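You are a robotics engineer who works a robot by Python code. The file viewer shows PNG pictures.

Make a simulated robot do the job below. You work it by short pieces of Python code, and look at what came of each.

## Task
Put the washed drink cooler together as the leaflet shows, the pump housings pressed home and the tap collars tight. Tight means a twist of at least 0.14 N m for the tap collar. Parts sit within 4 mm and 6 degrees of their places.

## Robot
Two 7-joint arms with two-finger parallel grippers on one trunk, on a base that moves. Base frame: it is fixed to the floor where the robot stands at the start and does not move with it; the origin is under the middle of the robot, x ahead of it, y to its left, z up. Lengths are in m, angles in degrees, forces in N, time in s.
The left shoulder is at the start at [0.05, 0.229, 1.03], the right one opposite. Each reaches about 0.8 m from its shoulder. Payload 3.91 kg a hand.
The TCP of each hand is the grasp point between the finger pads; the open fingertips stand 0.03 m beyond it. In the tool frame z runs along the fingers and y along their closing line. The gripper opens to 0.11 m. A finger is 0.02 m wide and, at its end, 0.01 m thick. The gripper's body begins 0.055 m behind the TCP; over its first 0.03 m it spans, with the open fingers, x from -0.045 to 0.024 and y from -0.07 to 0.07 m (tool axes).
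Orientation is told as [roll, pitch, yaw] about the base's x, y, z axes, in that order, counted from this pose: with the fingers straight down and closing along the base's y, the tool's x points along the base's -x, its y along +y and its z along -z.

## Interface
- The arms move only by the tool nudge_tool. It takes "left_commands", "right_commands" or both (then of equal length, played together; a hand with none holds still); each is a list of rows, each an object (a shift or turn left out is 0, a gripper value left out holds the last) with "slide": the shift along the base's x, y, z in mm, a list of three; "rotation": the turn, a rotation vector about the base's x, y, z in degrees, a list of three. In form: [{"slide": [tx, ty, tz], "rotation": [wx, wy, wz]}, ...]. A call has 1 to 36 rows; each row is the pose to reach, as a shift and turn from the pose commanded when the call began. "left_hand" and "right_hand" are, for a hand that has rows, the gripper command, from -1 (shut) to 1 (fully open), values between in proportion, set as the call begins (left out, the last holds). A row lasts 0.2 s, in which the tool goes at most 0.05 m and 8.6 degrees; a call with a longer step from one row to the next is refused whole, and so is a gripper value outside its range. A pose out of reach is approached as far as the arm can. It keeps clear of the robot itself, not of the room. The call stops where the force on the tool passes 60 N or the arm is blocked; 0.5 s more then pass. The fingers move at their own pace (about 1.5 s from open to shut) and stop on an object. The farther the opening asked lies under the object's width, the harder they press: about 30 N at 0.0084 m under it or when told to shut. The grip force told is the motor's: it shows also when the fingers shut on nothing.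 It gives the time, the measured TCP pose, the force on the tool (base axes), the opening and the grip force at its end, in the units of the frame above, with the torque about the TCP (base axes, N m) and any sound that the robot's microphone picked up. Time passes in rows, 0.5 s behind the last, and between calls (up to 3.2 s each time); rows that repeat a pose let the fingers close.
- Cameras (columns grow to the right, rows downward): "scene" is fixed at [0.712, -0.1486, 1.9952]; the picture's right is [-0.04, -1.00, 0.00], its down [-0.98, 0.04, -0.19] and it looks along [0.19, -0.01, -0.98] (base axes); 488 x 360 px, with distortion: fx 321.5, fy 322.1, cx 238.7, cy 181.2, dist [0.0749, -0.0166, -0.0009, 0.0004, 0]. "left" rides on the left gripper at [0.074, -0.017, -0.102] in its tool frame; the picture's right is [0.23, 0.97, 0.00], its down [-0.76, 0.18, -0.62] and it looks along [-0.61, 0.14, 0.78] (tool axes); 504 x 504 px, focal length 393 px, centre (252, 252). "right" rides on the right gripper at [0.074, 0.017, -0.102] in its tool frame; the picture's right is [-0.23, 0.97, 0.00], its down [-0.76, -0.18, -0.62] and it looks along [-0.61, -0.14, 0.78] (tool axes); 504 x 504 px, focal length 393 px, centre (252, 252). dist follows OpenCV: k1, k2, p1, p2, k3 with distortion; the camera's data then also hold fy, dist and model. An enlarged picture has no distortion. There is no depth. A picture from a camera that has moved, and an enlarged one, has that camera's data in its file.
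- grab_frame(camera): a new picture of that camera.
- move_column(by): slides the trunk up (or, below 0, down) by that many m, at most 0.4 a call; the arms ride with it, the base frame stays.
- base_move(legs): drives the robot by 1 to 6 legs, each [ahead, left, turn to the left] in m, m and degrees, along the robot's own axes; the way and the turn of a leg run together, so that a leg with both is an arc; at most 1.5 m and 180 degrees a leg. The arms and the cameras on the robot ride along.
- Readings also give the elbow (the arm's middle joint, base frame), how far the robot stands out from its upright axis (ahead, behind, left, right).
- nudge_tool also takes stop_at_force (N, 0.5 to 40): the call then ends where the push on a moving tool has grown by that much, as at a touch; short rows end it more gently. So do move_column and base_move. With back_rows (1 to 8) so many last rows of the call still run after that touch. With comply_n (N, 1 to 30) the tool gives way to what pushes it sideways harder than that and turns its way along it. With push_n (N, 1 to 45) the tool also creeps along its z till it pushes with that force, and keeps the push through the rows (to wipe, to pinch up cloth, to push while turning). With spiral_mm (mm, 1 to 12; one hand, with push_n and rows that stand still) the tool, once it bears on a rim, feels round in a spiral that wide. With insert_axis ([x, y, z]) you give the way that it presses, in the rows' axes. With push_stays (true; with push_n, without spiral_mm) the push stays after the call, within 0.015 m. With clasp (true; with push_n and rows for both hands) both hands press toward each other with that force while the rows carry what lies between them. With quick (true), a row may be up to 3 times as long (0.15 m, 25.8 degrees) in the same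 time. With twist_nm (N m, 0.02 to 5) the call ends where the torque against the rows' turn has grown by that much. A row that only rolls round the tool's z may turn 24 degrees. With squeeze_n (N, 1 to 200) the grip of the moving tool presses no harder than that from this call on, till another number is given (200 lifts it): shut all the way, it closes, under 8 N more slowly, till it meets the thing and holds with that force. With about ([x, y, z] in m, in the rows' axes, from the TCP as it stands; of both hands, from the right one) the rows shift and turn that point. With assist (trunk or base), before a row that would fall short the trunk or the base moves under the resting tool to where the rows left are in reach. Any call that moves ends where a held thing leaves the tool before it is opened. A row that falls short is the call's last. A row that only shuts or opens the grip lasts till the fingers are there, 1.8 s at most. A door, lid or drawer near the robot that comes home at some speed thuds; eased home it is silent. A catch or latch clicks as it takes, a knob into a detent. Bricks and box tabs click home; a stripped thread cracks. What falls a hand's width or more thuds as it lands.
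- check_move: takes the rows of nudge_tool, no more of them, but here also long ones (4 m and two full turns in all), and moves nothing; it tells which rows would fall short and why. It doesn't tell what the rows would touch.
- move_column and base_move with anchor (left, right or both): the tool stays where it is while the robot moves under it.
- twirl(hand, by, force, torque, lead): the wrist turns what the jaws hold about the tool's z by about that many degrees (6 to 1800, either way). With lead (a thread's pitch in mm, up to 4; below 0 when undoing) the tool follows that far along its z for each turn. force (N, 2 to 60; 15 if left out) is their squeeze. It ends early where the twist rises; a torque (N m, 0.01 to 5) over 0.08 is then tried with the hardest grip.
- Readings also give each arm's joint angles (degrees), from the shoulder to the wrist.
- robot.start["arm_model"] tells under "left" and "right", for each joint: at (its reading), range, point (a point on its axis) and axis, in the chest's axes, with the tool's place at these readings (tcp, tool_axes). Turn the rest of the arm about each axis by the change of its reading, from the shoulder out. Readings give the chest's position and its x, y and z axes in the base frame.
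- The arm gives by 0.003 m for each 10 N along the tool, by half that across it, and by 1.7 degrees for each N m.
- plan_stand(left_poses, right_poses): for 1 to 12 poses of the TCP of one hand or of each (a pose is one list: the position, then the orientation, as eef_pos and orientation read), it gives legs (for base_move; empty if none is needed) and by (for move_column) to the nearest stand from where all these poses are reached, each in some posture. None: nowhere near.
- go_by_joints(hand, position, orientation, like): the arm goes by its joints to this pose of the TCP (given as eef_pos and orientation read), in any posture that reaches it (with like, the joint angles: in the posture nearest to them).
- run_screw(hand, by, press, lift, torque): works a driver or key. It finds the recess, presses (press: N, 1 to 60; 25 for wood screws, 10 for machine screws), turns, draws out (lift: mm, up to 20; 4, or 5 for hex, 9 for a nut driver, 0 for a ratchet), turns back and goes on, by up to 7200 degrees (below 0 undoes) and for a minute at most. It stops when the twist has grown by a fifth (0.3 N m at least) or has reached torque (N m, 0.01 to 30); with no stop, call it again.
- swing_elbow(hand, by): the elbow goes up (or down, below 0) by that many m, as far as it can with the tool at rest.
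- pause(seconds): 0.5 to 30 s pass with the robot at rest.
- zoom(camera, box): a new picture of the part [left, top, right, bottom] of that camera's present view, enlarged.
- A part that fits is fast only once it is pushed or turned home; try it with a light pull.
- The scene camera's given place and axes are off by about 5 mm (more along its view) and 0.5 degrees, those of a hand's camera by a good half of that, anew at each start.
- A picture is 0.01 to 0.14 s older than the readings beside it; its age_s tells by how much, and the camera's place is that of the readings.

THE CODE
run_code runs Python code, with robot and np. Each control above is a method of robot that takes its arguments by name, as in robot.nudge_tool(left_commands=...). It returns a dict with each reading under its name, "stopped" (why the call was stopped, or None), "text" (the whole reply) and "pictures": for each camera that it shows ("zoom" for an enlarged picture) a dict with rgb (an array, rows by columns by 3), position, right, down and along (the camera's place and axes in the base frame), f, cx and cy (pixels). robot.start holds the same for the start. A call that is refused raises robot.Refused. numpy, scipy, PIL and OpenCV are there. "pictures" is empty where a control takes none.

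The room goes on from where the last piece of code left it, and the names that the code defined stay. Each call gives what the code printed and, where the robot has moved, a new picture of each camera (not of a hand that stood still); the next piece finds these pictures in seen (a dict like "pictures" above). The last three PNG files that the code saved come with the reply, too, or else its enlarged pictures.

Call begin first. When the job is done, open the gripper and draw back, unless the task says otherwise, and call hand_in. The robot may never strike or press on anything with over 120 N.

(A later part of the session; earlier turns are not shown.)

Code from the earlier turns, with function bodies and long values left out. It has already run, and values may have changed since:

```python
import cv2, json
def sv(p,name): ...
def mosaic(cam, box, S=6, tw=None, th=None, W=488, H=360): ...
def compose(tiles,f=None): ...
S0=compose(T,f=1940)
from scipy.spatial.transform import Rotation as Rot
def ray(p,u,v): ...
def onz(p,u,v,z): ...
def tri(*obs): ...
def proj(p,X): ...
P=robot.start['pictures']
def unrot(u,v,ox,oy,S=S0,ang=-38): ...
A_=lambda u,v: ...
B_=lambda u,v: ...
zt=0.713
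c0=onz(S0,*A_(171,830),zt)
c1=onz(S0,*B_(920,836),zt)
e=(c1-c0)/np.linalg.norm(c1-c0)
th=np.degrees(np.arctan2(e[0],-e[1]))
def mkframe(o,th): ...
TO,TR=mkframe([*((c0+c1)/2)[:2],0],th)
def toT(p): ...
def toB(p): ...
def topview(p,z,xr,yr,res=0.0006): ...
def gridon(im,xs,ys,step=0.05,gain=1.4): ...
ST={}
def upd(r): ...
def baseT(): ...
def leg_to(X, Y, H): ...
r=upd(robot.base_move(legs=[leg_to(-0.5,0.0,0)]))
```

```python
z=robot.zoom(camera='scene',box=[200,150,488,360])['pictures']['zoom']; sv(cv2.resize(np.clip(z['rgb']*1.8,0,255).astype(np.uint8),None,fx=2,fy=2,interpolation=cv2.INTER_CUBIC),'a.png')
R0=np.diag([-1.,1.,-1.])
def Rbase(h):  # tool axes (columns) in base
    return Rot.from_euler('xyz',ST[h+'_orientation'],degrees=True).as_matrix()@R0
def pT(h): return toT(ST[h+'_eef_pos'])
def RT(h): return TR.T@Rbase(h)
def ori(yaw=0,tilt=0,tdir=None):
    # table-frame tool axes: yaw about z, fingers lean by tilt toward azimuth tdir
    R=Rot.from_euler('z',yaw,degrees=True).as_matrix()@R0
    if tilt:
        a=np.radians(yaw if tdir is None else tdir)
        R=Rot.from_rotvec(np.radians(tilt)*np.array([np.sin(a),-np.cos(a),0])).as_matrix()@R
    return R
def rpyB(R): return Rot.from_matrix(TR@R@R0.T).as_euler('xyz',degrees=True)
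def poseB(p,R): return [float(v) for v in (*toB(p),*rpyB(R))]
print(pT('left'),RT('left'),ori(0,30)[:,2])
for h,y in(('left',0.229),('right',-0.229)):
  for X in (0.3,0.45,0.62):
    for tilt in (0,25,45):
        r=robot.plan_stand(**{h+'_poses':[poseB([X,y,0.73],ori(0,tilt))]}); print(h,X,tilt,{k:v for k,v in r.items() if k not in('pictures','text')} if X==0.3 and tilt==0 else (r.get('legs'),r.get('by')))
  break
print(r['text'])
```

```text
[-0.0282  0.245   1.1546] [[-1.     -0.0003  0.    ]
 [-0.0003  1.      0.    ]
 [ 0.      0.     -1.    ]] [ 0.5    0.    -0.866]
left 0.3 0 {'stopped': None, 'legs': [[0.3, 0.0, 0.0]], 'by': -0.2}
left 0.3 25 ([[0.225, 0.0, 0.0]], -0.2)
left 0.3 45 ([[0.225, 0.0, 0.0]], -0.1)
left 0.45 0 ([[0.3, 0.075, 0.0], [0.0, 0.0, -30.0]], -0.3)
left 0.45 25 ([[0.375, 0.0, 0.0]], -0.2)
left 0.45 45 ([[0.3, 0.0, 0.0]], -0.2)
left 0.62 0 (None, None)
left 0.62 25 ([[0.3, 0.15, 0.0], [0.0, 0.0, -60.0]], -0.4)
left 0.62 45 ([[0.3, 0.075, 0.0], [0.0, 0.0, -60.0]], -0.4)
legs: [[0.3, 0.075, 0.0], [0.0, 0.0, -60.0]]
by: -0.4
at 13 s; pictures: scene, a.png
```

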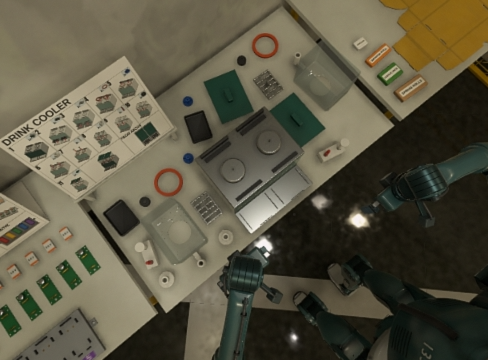

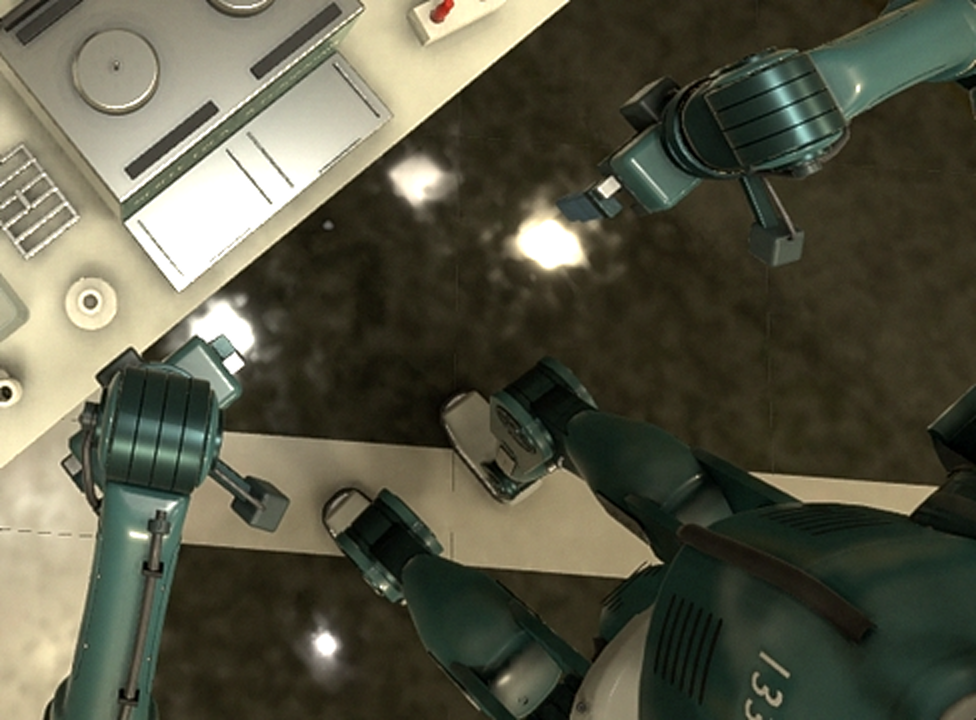

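```python
from scipy.optimize import least_squares
AM=robot.start['arm_model']
def rodr(w,a):
    K=np.array([[0,-w[2],w[1]],[w[2],0,-w[0]],[-w[1],w[0],0]]); return np.eye(3)+np.sin(a)*K+(1-np.cos(a))*K@K
AMn={h:dict(at=np.array(m['at']),rng=np.array(m['range']),pt=np.array(m['point']),ax=np.array(m['axis'])/np.linalg.norm(m['axis'],axis=1)[:,None],tcp=np.array(m['tcp']),R=Rot.from_matrix(np.array(m['tool_axes']).T).as_matrix()) for h,m in AM.items()}
def fk(h,q,full=False):
    m=AMn[h]; R=np.eye(3); t=np.zeros(3); pts=[]; axs=[]
    for i in range(7):
        pts.append(R@m['pt'][i]+t); axs.append(R@m['ax'][i])
        Ri=rodr(m['ax'][i],np.radians(q[i]-m['at'][i])); t=R@(m['pt'][i]-Ri@m['pt'][i])+t; R=R@Ri
    p=R@m['tcp']+t; Rt=R@m['R']
    return (p,Rt,np.array(pts),np.array(axs)) if full else (p,Rt)
def ik(h,p,R,q0,margin=4,it=60):
    m=AMn[h]; lo=m['rng'][:,0]+margin; hi=m['rng'][:,1]-margin; q=np.clip(np.array(q0,float),lo,hi)
    for k in range(it):
        pp,RR,pts,axs=fk(h,q,True)
        e=np.r_[p-pp,0.3*Rot.from_matrix(R@RR.T).as_rotvec()]
        if np.linalg.norm(e)<2e-4: return q,0
        J=np.vstack([np.cross(axs,pp-pts).T,0.3*axs.T])
        free=np.ones(7,bool)
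        for _ in range(3):
            Jf=J*free; dq=Jf.T@np.linalg.solve(Jf@Jf.T+2e-4*np.eye(6),e)
            bad=((q<=lo+1e-6)&(dq<0))|((q>=hi-1e-6)&(dq>0))
            if not (bad&free).any(): break
            free&=~bad
        dq=np.degrees(dq); s=np.abs(dq).max()
        if s>20: dq*=20/s
        q=np.clip(q+dq,lo,hi)
    return q,float(np.linalg.norm(e))
def stand_now(): b=baseT(); return (b[0],b[1],b[2],ST['chest position'][2])
def toC(st,p,R):
    Rc=Rot.from_euler('z',st[2],degrees=True).as_matrix(); return Rc.T@(np.array(p)-[st[0],st[1],st[3]]),Rc.T@R
def fromC(st,p):
    Rc=Rot.from_euler('z',st[2],degrees=True).as_matrix(); return np.array(p)@Rc.T+[st[0],st[1],st[3]]
def Q(h): return np.array(ST[h+'_joint angles'])
for h in('left','right'):
    p,R=fk(h,Q(h)); print(fromC(stand_now(),p),pT(h))
def mkrows(p0,R0_,path,v=0.03,w=6.0,hold=0):
    rows=[]; pa,Ra=np.array(p0),R0_
    for pb,Rb in path:
        pb=np.array(pb,float); Rb=Ra if Rb is None else Rb
        rv=Rot.from_matrix(Rb@Ra.T).as_rotvec()
        n=max(1,int(np.ceil(max(np.linalg.norm(pb-pa)/v,np.degrees(np.linalg.norm(rv))/w)-1e-9)))
        for i in range(1,n+1):
            rows.append((pa+(pb-pa)*i/n, Rot.from_rotvec(rv*i/n).as_matrix()@Ra))
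        pa,Ra=pb,Rb
    rows+= [rows[-1]]*hold
    return rows
def fmt(rows,p0,R0_):
    return [{'slide':[float(x) for x in 1000*TR@(p-p0)],'rotation':[float(x) for x in TR@Rot.from_matrix(R@R0_.T).as_rotvec(degrees=True)]} for p,R in rows]
def brief(h,r=None):
    r=r or ST
    f=TR.T@np.array(r[h+'_contact_force']); mo=TR.T@np.array(r[h+'_moment'])
    extra=[l for l in r['text'].split('\n') if not l.startswith(('t:','left_','right_','trunk travel','robot x','stands out','chest '))]
    print(f"{h} p={pT(h)} F={np.round(f,1)} M={np.round(mo,2)} w={r[h+'_gripper_width']} g={r[h+'_grip_force']} stop={r['stopped']}",extra if extra else '')
def run(h,rows,p0,R0_,quiet=False,**kw):
    while rows:
        ch,rows=rows[:36],rows[36:]
        r=upd(robot.nudge_tool(**{h+'_commands':fmt(ch,p0,R0_)},**kw)); p0,R0_=ch[-1]
        if r['stopped']: break
    if not quiet or r['stopped']: brief(h,r)
    return r
def go(h,*path,v=0.03,w=6.0,hold=0,grip=None,**kw):
    p0,R0_=pT(h),RT(h)
    if grip is not None: kw[h+'_hand']=float(np.clip(grip/0.055-1,-1,1))
    return run(h,mkrows(p0,R0_,path,v,w,hold),p0,R0_,**kw)
def rel(h,d=(0,0,0),rv=(0,0,0),**kw):
    return go(h,(pT(h)+np.array(d),Rot.from_rotvec(rv,degrees=True).as_matrix()@RT(h)),**kw)
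def chk(h,*path):
    p0,R0_=pT(h),RT(h); rows=mkrows(p0,R0_,path,0.08,15)
    r=robot.check_move(**{h+'_commands':fmt(rows[:36],p0,R0_)}); print(r['text']); return r
chk('left',([0.0,0.245,1.10],ori(0,0)))
r=go('left',([0.0,0.245,1.10],ori(0,0))); print(r['text'])
```

```text
[-0.0268  0.2416  1.1546] [-0.0282  0.245   1.1546]
[-0.1192 -0.1721  1.133 ] [-0.1178 -0.1688  1.132 ]
every row is in reach
left p=[0.0017 0.2465 1.101 ] F=[ 0.3 -0.1  0.1] M=[-0.    0.01  0.  ] w=0.1098 g=0.2 stop=None ["left joints allow a turn about the tool's z of: [210.0, -130.0]"]
t: 14.3
left_eef_pos: [0.68, -0.1404, 1.101]
left_orientation: [0.0, 0.0, 36.3]
left_contact_force: [0.3, 0.1, 0.1]
left_moment: [-0.01, 0.01, 0.0]
left_gripper_width: 0.1098
left_grip_force: 0.2
left_joint angles: [87.2, 45.9, -73.7, 90.9, 88.2, -104.3, 44.4]
left_elbow: [0.3908, -0.1154, 1.2159]
right_eef_pos: [0.8288, -0.5471, 1.1331]
right_orientation: [0.0, 0.0, 36.1]
right_contact_force: [-0.3, -0.3, -0.1]
right_moment: [-0.02, -0.01, -0.03]
right_gripper_width: 0.1101
right_grip_force: 0.0
right_joint angles: [80.7, 41.7, -59.0, 117.1, -84.8, 115.1, -105.3]
right_elbow: [0.9083, -0.8053, 1.1972]
left joints allow a turn about the tool's z of: [210.0, -130.0]
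trunk travel left (down, up): [-0.447, 0.056]
robot x, y, heading: [0.4231, -0.6388, 35.9]
stands out: [0.549, 0.295, 0.508, 0.492]
chest position: [0.4216, -0.6369, 1.2225]
chest axes: [[0.8072, 0.5903, 0.0003], [-0.5903, 0.8072, 0.0], [-0.0002, -0.0001, 1.0]]
at 14 s; pictures: scene, left
```

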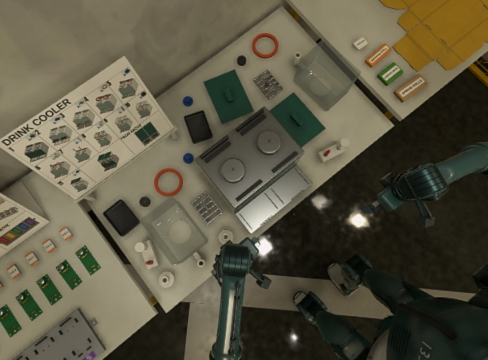

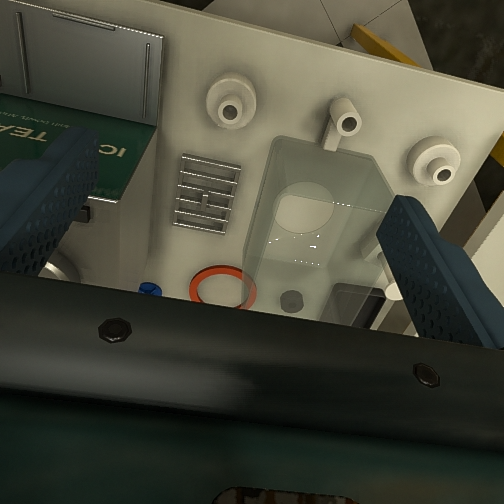

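```python
r=upd(robot.base_move(legs=[leg_to(-0.28,0.0,0)])); print(r['stopped'],baseT(),ST['stands out'])
CAM={}
for h in('left','right'):
    p=robot.grab_frame(camera=h)['pictures'][h]
    Rb=Rbase(h); CAM[h]=(Rb.T@(p['position']-np.array(ST[h+'_eef_pos'])), Rot.from_matrix(Rb.T@np.stack([p['right'],p['down'],p['along']],1)).as_matrix())
    print(CAM[h])
def lookpose(h,target,dist,R,uv=(252,170)):
    d=CAM[h][1]@np.array([(uv[0]-252)/392.6,(uv[1]-252)/392.6,1]); d/=np.linalg.norm(d)
    return np.array(target)-dist*(R@d)-R@CAM[h][0],R
def big(h,S=2,box=(0,0,504,330)):
    t=504/S; tiles=[]
    nx=int(np.ceil((box[2]-box[0]-t)/(t*0.95)-1e-6))+1; ny=int(np.ceil((box[3]-box[1]-t)/(t*0.95)-1e-6))+1
    for y in np.linspace(box[1],max(box[1],box[3]-t),max(ny,1)):
        for x in np.linspace(box[0],max(box[0],box[2]-t),max(nx,1)):
            tiles.append(robot.zoom(camera=h,box=[float(x),float(y),float(x+t),float(y+t)])['pictures']['zoom'])
    # equalise exposure on the plain picture
    ref=robot.grab_frame(camera=h)['pictures'][h]
    for z in tiles:
        s=ref['f']/z['f']; x0=int(round(ref['cx']-z['cx']*s)); y0=int(round(ref['cy']-z['cy']*s)); n=int(504*s)
        a=ref['rgb'][max(y0,0):y0+n,max(x0,0):x0+n].reshape(-1,3).mean(0); b=z['rgb'].reshape(-1,3).mean(0)
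        z['rgb']=np.clip(z['rgb']*(a/b),0,255).astype(np.uint8)
    d=compose(tiles); d['cam']=h; d['p']=pT(h); d['R']=RT(h); return d
V=[]
tg=[0.2,0.33,0.75]
for yaw,tilt in((0,0),(50,0),(-50,0),(-90,0),(-40,-20),(20,-20)):
    p,R=lookpose('left',tg,0.46,ori(yaw,tilt)); q,e=ik('left',*toC(stand_now(),p,R),Q('left')); print(yaw,tilt,p,np.round(q),e)
```

```text
None [-0.2758  0.0044  0.02  ] [0.549, 0.295, 0.508, 0.492]
(array([ 0.0734, -0.0176, -0.103 ]), array([[ 0.2269, -0.7622, -0.6063],
       [ 0.9739,  0.1776,  0.1413],
       [-0.    , -0.6226,  0.7826]]))
(array([ 0.0751,  0.0178, -0.1015]), array([[-0.2311, -0.7597, -0.6079],
       [ 0.9729, -0.1809, -0.1438],
       [-0.0007, -0.6247,  0.7809]]))
0 0 [0.072  0.3007 1.0579] [ 78.  74. -72. 127.  92. -97.  53.] 0
50 0 [0.1402 0.2131 1.0579] [  81.   51.  -74.  114.   88. -100.  111.] 0
-50 0 [0.0953 0.4092 1.0579] [ 78.  84. -73. 114.  91. -96. -20.] 0
-90 0 [0.1707 0.458  1.0579] [ 81.  74. -74.  91.  88. -97. -73.] 0
-40 -20 [0.1697 0.3172 1.0831] [  99.   51.  -96.   93.   96. -111.    2.] 0
20 -20 [0.196  0.2973 1.0831] [  87.   49.  -78.   80.  103. -111.   55.] 0
at 16 s; pictures: scene, right, left
```

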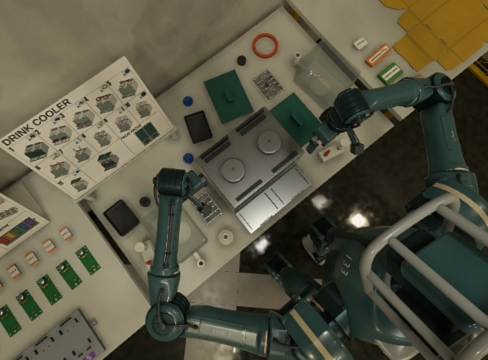

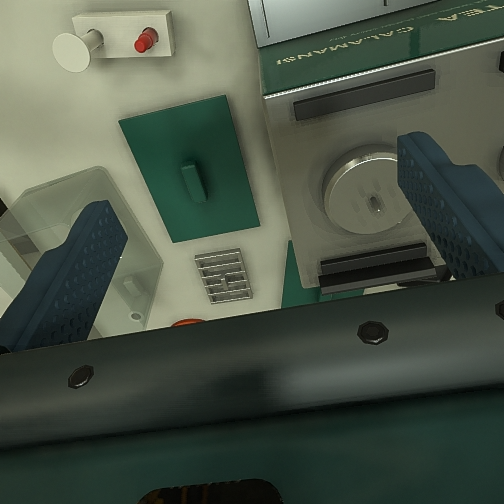

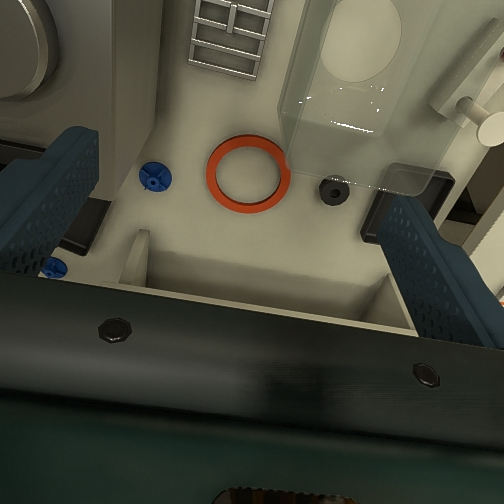

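```python
def rd():
    r=robot.grab_frame(camera='left'); return r
for h in('left','right'):
    r=robot.grab_frame(camera=h); print(list(r.keys()))
    if h+'_eef_pos' in r: upd(r)
    p=r['pictures'][h]; Rb=Rbase(h); print(Rb.T@(p['position']-np.array(ST[h+'_eef_pos'])))
for yaw,tilt in((0,0),(50,0),(20,-20),(-40,-20),(-50,0),(-90,0)):
    p,R=lookpose('left',tg,0.46,ori(yaw,tilt)); go('left',(p,R),hold=2)
    V.append(big('left')); v=V[-1]; Rb=Rbase('left'); print(Rb.T@(v['position']-np.array(ST['left_eef_pos'])),v['rgb'].shape)
def sheet(ims,cols=2,scale=1,rot=False):
    ims=[cv2.resize((i['rgb'] if isinstance(i,dict) else i).astype(np.uint8),None,fx=scale,fy=scale,interpolation=cv2.INTER_AREA) for i in ims]
    if rot: ims=[i[::-1,::-1] for i in ims]
    H=max(i.shape[0] for i in ims); W=max(i.shape[1] for i in ims); rows=-(-len(ims)//cols)
    o=np.zeros((H*rows,W*cols,3),np.uint8)
    for k,i in enumerate(ims): o[(k//cols)*H:(k//cols)*H+i.shape[0],(k%cols)*W:(k%cols)*W+i.shape[1]]=i
    return o
sv(sheet(V,2,0.9,True),'a.png')
```

```text
['stopped', 'text', 'taken', 'pictures']
[ 0.0734 -0.0176 -0.103 ]
['stopped', 'text', 'taken', 'pictures']
[ 0.0751  0.0178 -0.1015]
left p=[0.0719 0.3003 1.0582] F=[-0.2 -0.4 -0.5] M=[ 0.06 -0.01 -0.03] w=0.1098 g=0.0 stop=None ["left joints allow a turn about the tool's z of: [220.0, -120.0]"]
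[ 0.0731 -0.0186 -0.102 ] (660, 1008, 3)
left p=[0.1417 0.2144 1.0581] F=[0.3 0.6 0.9] M=[0.   0.   0.05] w=0.1098 g=0.1 stop=None ["left joints allow a turn about the tool's z of: [280.0, -60.0]"]
[ 0.0752 -0.0167 -0.1038] (660, 1008, 3)
left p=[0.1948 0.2945 1.0841] F=[0.1 0.9 0.3] M=[ 0.02  0.01 -0.03] w=0.1098 g=0.1 stop=None ["left joints allow a turn about the tool's z of: [220.0, -120.0]"]
[ 0.0741 -0.0156 -0.1025] (660, 1008, 3)
left p=[0.1708 0.3178 1.0815] F=[ 0.3  0.  -0.6] M=[-0.03 -0.02 -0.01] w=0.1098 g=0.1 stop=None ["left joints allow a turn about the tool's z of: [170.0, -170.0]"]
[ 0.0744 -0.0183 -0.103 ] (660, 1008, 3)
left p=[0.0937 0.4097 1.0582] F=[-0.1  0.3 -0.4] M=[ 0.04  0.02 -0.01] w=0.1098 g=0.1 stop=None ["left joints allow a turn about the tool's z of: [150.0, -190.0]"]
[ 0.0723 -0.0175 -0.1037] (660, 1008, 3)
left p=[0.1712 0.4578 1.0582] F=[ 0.2 -0.3 -0.5] M=[ 0.01 -0.01 -0.01] w=0.1098 g=0.2 stop=None ["left joints allow a turn about the tool's z of: [90.0, -240.0]"]
[ 0.0734 -0.0164 -0.1033] (660, 1008, 3)
at 28 s; pictures: scene, left, a.png
```

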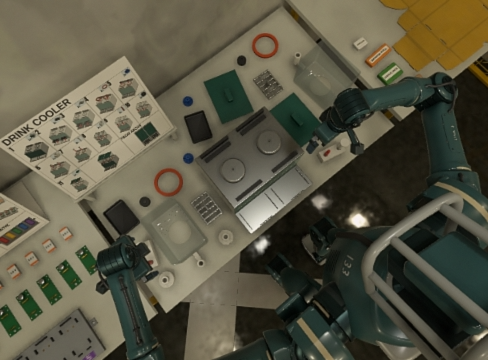

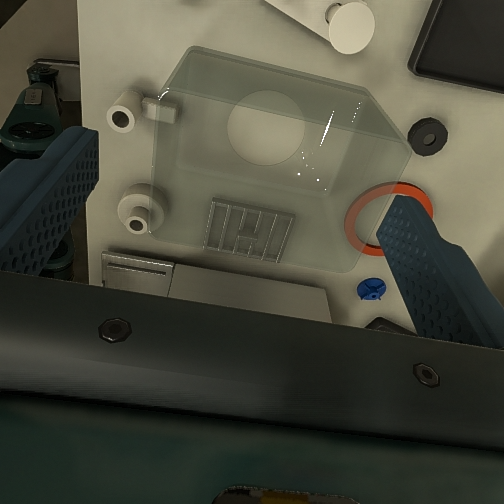

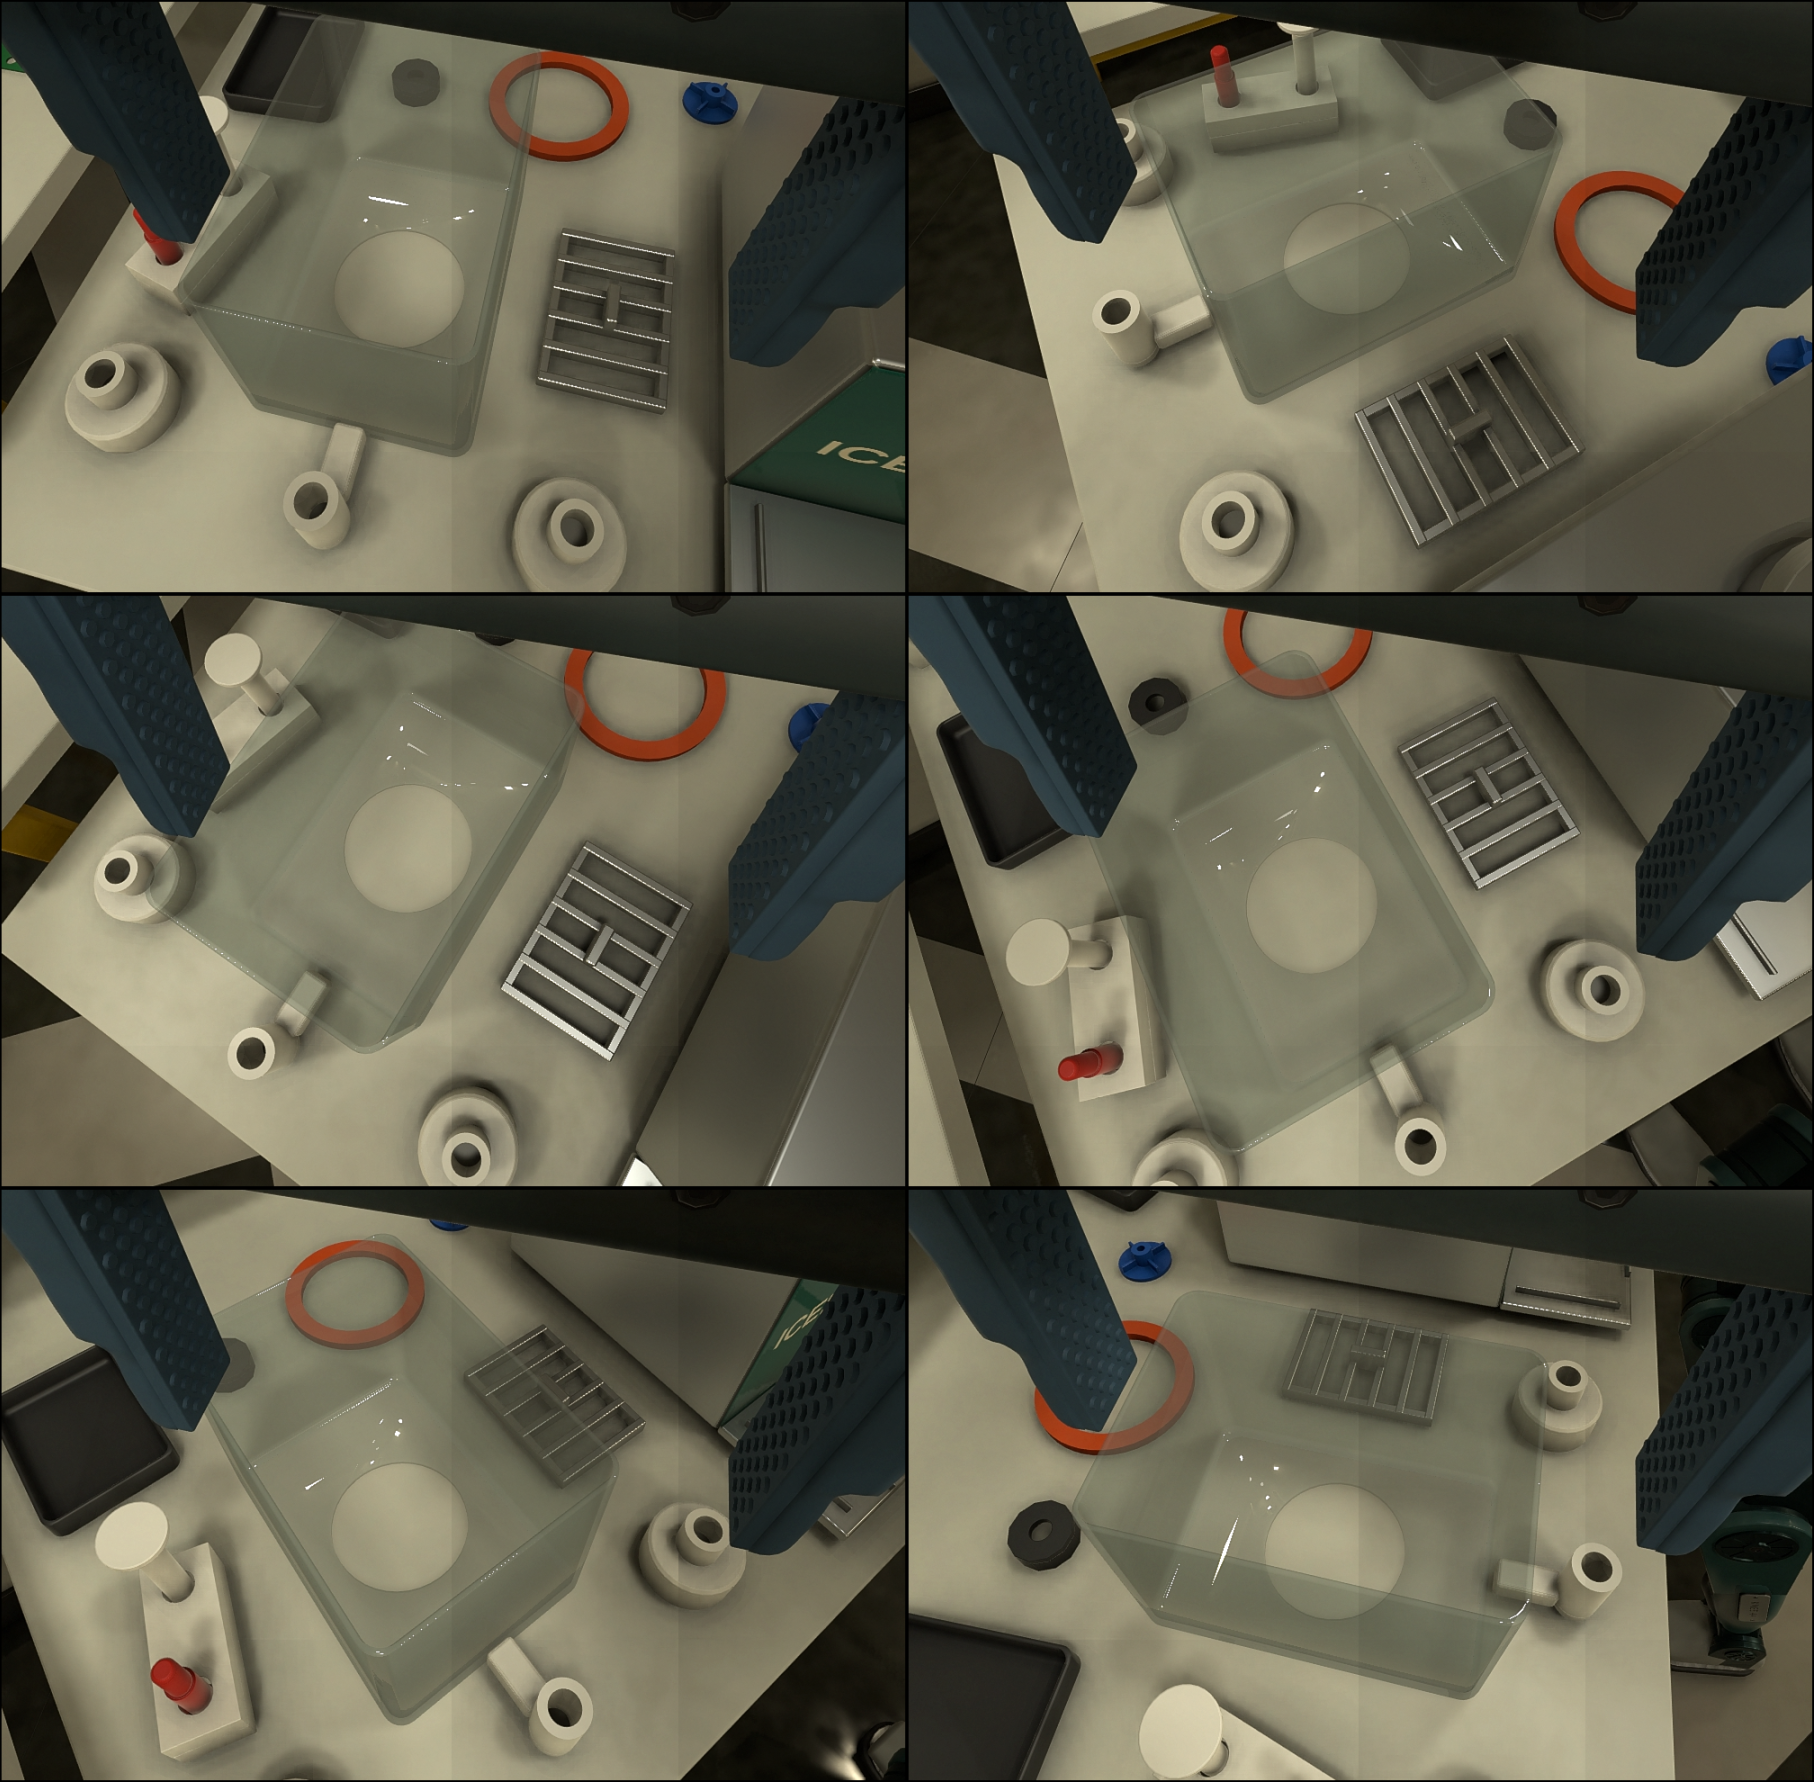

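```python
from scipy.ndimage import map_coordinates, gaussian_filter
CAL={'left':np.zeros(6),'right':np.zeros(6),'scene':np.zeros(6)}
S0['cam']='scene'
def camT(p,cal=None):
    c=CAL[p['cam']] if cal is None else cal
    R=Rot.from_matrix(TR.T@np.stack([p['right'],p['down'],p['along']],1)).as_matrix()
    return toT(p['position'])+R@c[:3], R@Rot.from_rotvec(c[3:]).as_matrix()
def pj(p,X,cal=None):
    o,R=camT(p,cal); d=(np.array(X)-o)@R
    return np.stack([p['cx']+p['f']*d[...,0]/d[...,2],p['cy']+p['f']*d[...,1]/d[...,2]],-1)
def ry(p,u,v):
    o,R=camT(p); d=R@np.array([(u-p['cx'])/p['f'],(v-p['cy'])/p['f'],1]); return o,d/np.linalg.norm(d)
def oz(p,u,v,z):
    o,d=ry(p,u,v); return o+d*(z-o[2])/d[2]
def tr(*obs):
    A=np.zeros((3,3)); b=np.zeros(3); L_=[]
    for p,u,v in obs:
        o,d=ry(p,u,v); M=np.eye(3)-np.outer(d,d); A+=M; b+=M@o; L_.append((o,M))
    x=np.linalg.solve(A,b); return x,np.round([1000*np.linalg.norm(M@(x-o)) for o,M in L_],1)
def circ(c,r,n=48,a0=0,a1=360):
    a=np.radians(np.linspace(a0,a1,n,endpoint=False)); return np.array(c)+r*np.stack([np.cos(a),np.sin(a),0*a],1)
def edges(p,uv,nrm,w=5,pol=0,ch=None,thr=2.0):
    key='g'+str(ch)
    if key not in p:
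        im=p['rgb'].astype(float); g=im.mean(2) if ch is None else im@np.array(ch,float); p[key]=gaussian_filter(g,0.7)
    s=np.arange(-w,w+0.01,0.25); pts=uv[:,None]+s[None,:,None]*nrm[:,None]
    I=map_coordinates(p[key],[pts[...,1],pts[...,0]],order=3,mode='nearest',prefilter=False)
    G=np.gradient(I,0.25,axis=1); G=np.abs(G) if pol==0 else pol*G
    k=G.argmax(1); m=G.max(1); H,W=p[key].shape
    ok=(k>0)&(k<len(s)-1)&(m>thr)&(uv[:,0]>w)&(uv[:,0]<W-w)&(uv[:,1]>w)&(uv[:,1]<H-w)
    return uv+s[k][:,None]*nrm,ok
def cedge(p,c,r,w=5,pol=0,ch=None,thr=2.0,n=48):
    uv=pj(p,circ(c,r,n)); t=np.roll(uv,-1,0)-np.roll(uv,1,0); nr=np.stack([t[:,1],-t[:,0]],1); nr/=np.linalg.norm(nr,axis=1)[:,None]
    if ((uv-uv.mean(0))*nr).sum()<0: nr=-nr
    m,ok=edges(p,uv,nr,w,pol,ch,thr); return m,nr,ok
def unsheet(k,u,v,views,cols=2,scale=0.9,rot=True):
    H,W=views[k]['rgb'].shape[:2]; w=int(round(W*scale)); h=int(round(H*scale))
    u-=(k%cols)*w; v-=(k//cols)*h
    if rot: u=w-1-u; v=h-1-v
    return views[k],(u+0.5)/scale-0.5,(v+0.5)/scale-0.5
pk={'T':{0:(310,500),1:(1116,311),2:(251,1053),3:(1420,1146),4:(566,1706),5:(1597,1567)},
'HA':{0:(577,527),1:(1229,521),2:(466,1158),3:(1605,990),4:(708,1531),5:(1568,1376)},
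'HB':{0:(100,373),2:(117,873)},'TH':{2:(233,659),3:(1038,952),4:(131,1537),5:(1182,1735)},'I':{0:(715,90),5:(1140,1249)}}
for n,d in pk.items(): print(n,*tr(*[unsheet(k,*uv,V) for k,uv in d.items()]))
```

```text
T [0.0582 0.368  0.7785] [0.7 1.4 0.9 1.1 0.8 1.1]
HA [0.0777 0.2378 0.7693] [0.7 1.4 0.6 1.4 0.2 0.4]
HB [0.0925 0.5033 0.7753] [0.3 0.3]
TH [0.2367 0.4993 0.8276] [0.2 1.  1.1 0.7]
I [0.4303 0.1607 0.7315] [0.4 0.4]
at 28 s; pictures: none, as the robot has not moved
```

```python
for h in CAM:
    s=-1 if h=='left' else 1
    CAM[h]=(np.array([0.074,0.017*s,-0.102]),CAM[h][1])
def tryv(h,L_):
    q=Q(h); out=[]
    for tg,d,yaw,tilt in L_:
        p,R=lookpose(h,tg,d,ori(yaw,tilt)); q,e=ik(h,*toC(stand_now(),p,R),q); print(yaw,tilt,p,np.round(q),round(e,4)); out.append((p,R))
    return out
LL=tryv('left',[([0.24,0.03,0.9],0.36,-70,0),([0.24,0.03,0.9],0.36,-10,0),([0.09,0.03,0.75],0.42,-20,0)])
RR=tryv('right',[([0.09,-0.15,0.75],0.45,10,0),([0.24,-0.05,0.9],0.36,10,0),([0.24,-0.05,0.9],0.36,70,0),([0.15,-0.3,0.78],0.42,90,0),([0.15,-0.3,0.78],0.42,-40,0),([0.35,-0.4,0.78],0.45,0,0)])
```

```text
-70 0 [0.1929 0.1018 1.1196] [105.  29. -96.  94. 103. -91.  -5.] 0
-10 0 [0.1543 0.0251 1.1196] [109.  18. -99.  95. 108. -86.  65.] 0
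-20 0 [-0.022   0.0433  1.0232] [ 105.   19. -106.  133.   93.  -72.   92.] 0
10 0 [-0.0372 -0.1423  1.0495] [ 67.  40. -64. 140. -90. 111. -93.] 0.0345
10 0 [ 0.1534 -0.0446  1.1192] [  84.   20.  -68.   99.  -93.  110. -113.] 0
70 0 [ 0.192  -0.1223  1.1192] [  99.   37.  -88.  105.  -82.   97. -168.] 0.0829
90 0 [ 0.1234 -0.4107  1.0527] [ 125.   66. -143.  140. -124.   75. -168.] 0.2216
-40 0 [ 0.0823 -0.2085  1.0527] [ 119.   55. -121.  127.  -80.   75.  -73.] 0
0 0 [ 0.2261 -0.3703  1.0795] [ 115.   57. -119.   85.  -76.   83. -156.] 0
at 28 s; pictures: none, as the robot has not moved
```

```python
go('right',([0.05,-0.33,1.13],ori(0,0)),quiet=True)
go('left',([0.17,0.35,1.13],ori(-70)),quiet=True)
VM=[]
for i,(p,R) in enumerate(LL):
    if i==2: go('left',([p[0],p[1],1.1],R),quiet=True)
    go('left',(p,R),hold=2,quiet=True); VM.append(big('left'))
go('left',([0.0,0.36,1.12],ori(0)),quiet=True)
RR=tryv('right',[([0.24,-0.05,0.9],0.36,10,0),([0.24,-0.05,0.9],0.36,-70,0),([0.09,-0.15,0.75],0.42,-40,10),([0.15,-0.3,0.78],0.42,-100,0),([0.15,-0.3,0.78],0.42,-10,0),([0.38,-0.4,0.78],0.47,0,0)])
VR=[]
for p,R in RR:
    p0=pT('right'); go('right',([p0[0],p0[1],max(p0[2],p[2])],None),([p[0],p[1],max(p0[2],p[2])],R),(p,R),hold=2); VR.append(big('right'))
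sv(sheet(VM,2,0.9,True),'a.png'); sv(sheet(VR,2,0.9,True),'b.png')
```

```text
10 0 [ 0.1534 -0.0446  1.1192] [  88.   22.  -74.   99.  -90.  106. -113.] 0
-70 0 [0.2303 0.0362 1.1192] [ 91.   3. -76.  67. -95. 103. -46.] 0
-40 10 [-0.0127 -0.0291  0.9993] [  78.   15.  -91.  131. -107.  103.  -26.] 0
-100 0 [ 0.1954 -0.1956  1.0527] [ 81.  44. -76. 100. -95.  98. -25.] 0
-10 0 [ 0.0456 -0.2546  1.0527] [  78.   71.  -75.  135.  -90.   95. -107.] 0
0 0 [ 0.2473 -0.3682  1.0973] [  86.   55.  -74.   79.  -95.  102. -157.] 0
right p=[ 0.1529 -0.0442  1.1184] F=[-0.6 -0.1 -0.7] M=[ 0.02 -0.    0.  ] w=0.1101 g=0.1 stop=None ["right joints allow a turn about the tool's z of: [320.0, -50.0]"]
right p=[0.2306 0.0359 1.1214] F=[-0.1 -0.4  0. ] M=[0.01 0.04 0.01] w=0.1101 g=0.0 stop=None ["right joints allow a turn about the tool's z of: [220.0, -120.0]"]
right p=[-0.0124 -0.0295  0.9983] F=[-0.8 -0.1  0.1] M=[-0.01  0.01 -0.01] w=0.1101 g=0.1 stop=None ["right joints allow a turn about the tool's z of: [200.0, -150.0]"]
right p=[ 0.1961 -0.1951  1.0532] F=[-0.  -0.9  0. ] M=[0.   0.02 0.02] w=0.1101 g=0.1 stop=None ["right joints allow a turn about the tool's z of: [190.0, -140.0]"]
right p=[ 0.0445 -0.2552  1.0518] F=[-0.5 -0.7  0.6] M=[0.02 0.02 0.  ] w=0.1101 g=0.0 stop=None ["right joints allow a turn about the tool's z of: [270.0, -60.0]"]
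right p=[ 0.2475 -0.3676  1.0977] F=[-0.3  0.1 -0.3] M=[ 0.03  0.   -0.02] w=0.1101 g=0.1 stop=None ["right joints allow a turn about the tool's z of: [320.0, -10.0]"]
at 61 s; pictures: scene, right, left, a.png, b.png
```

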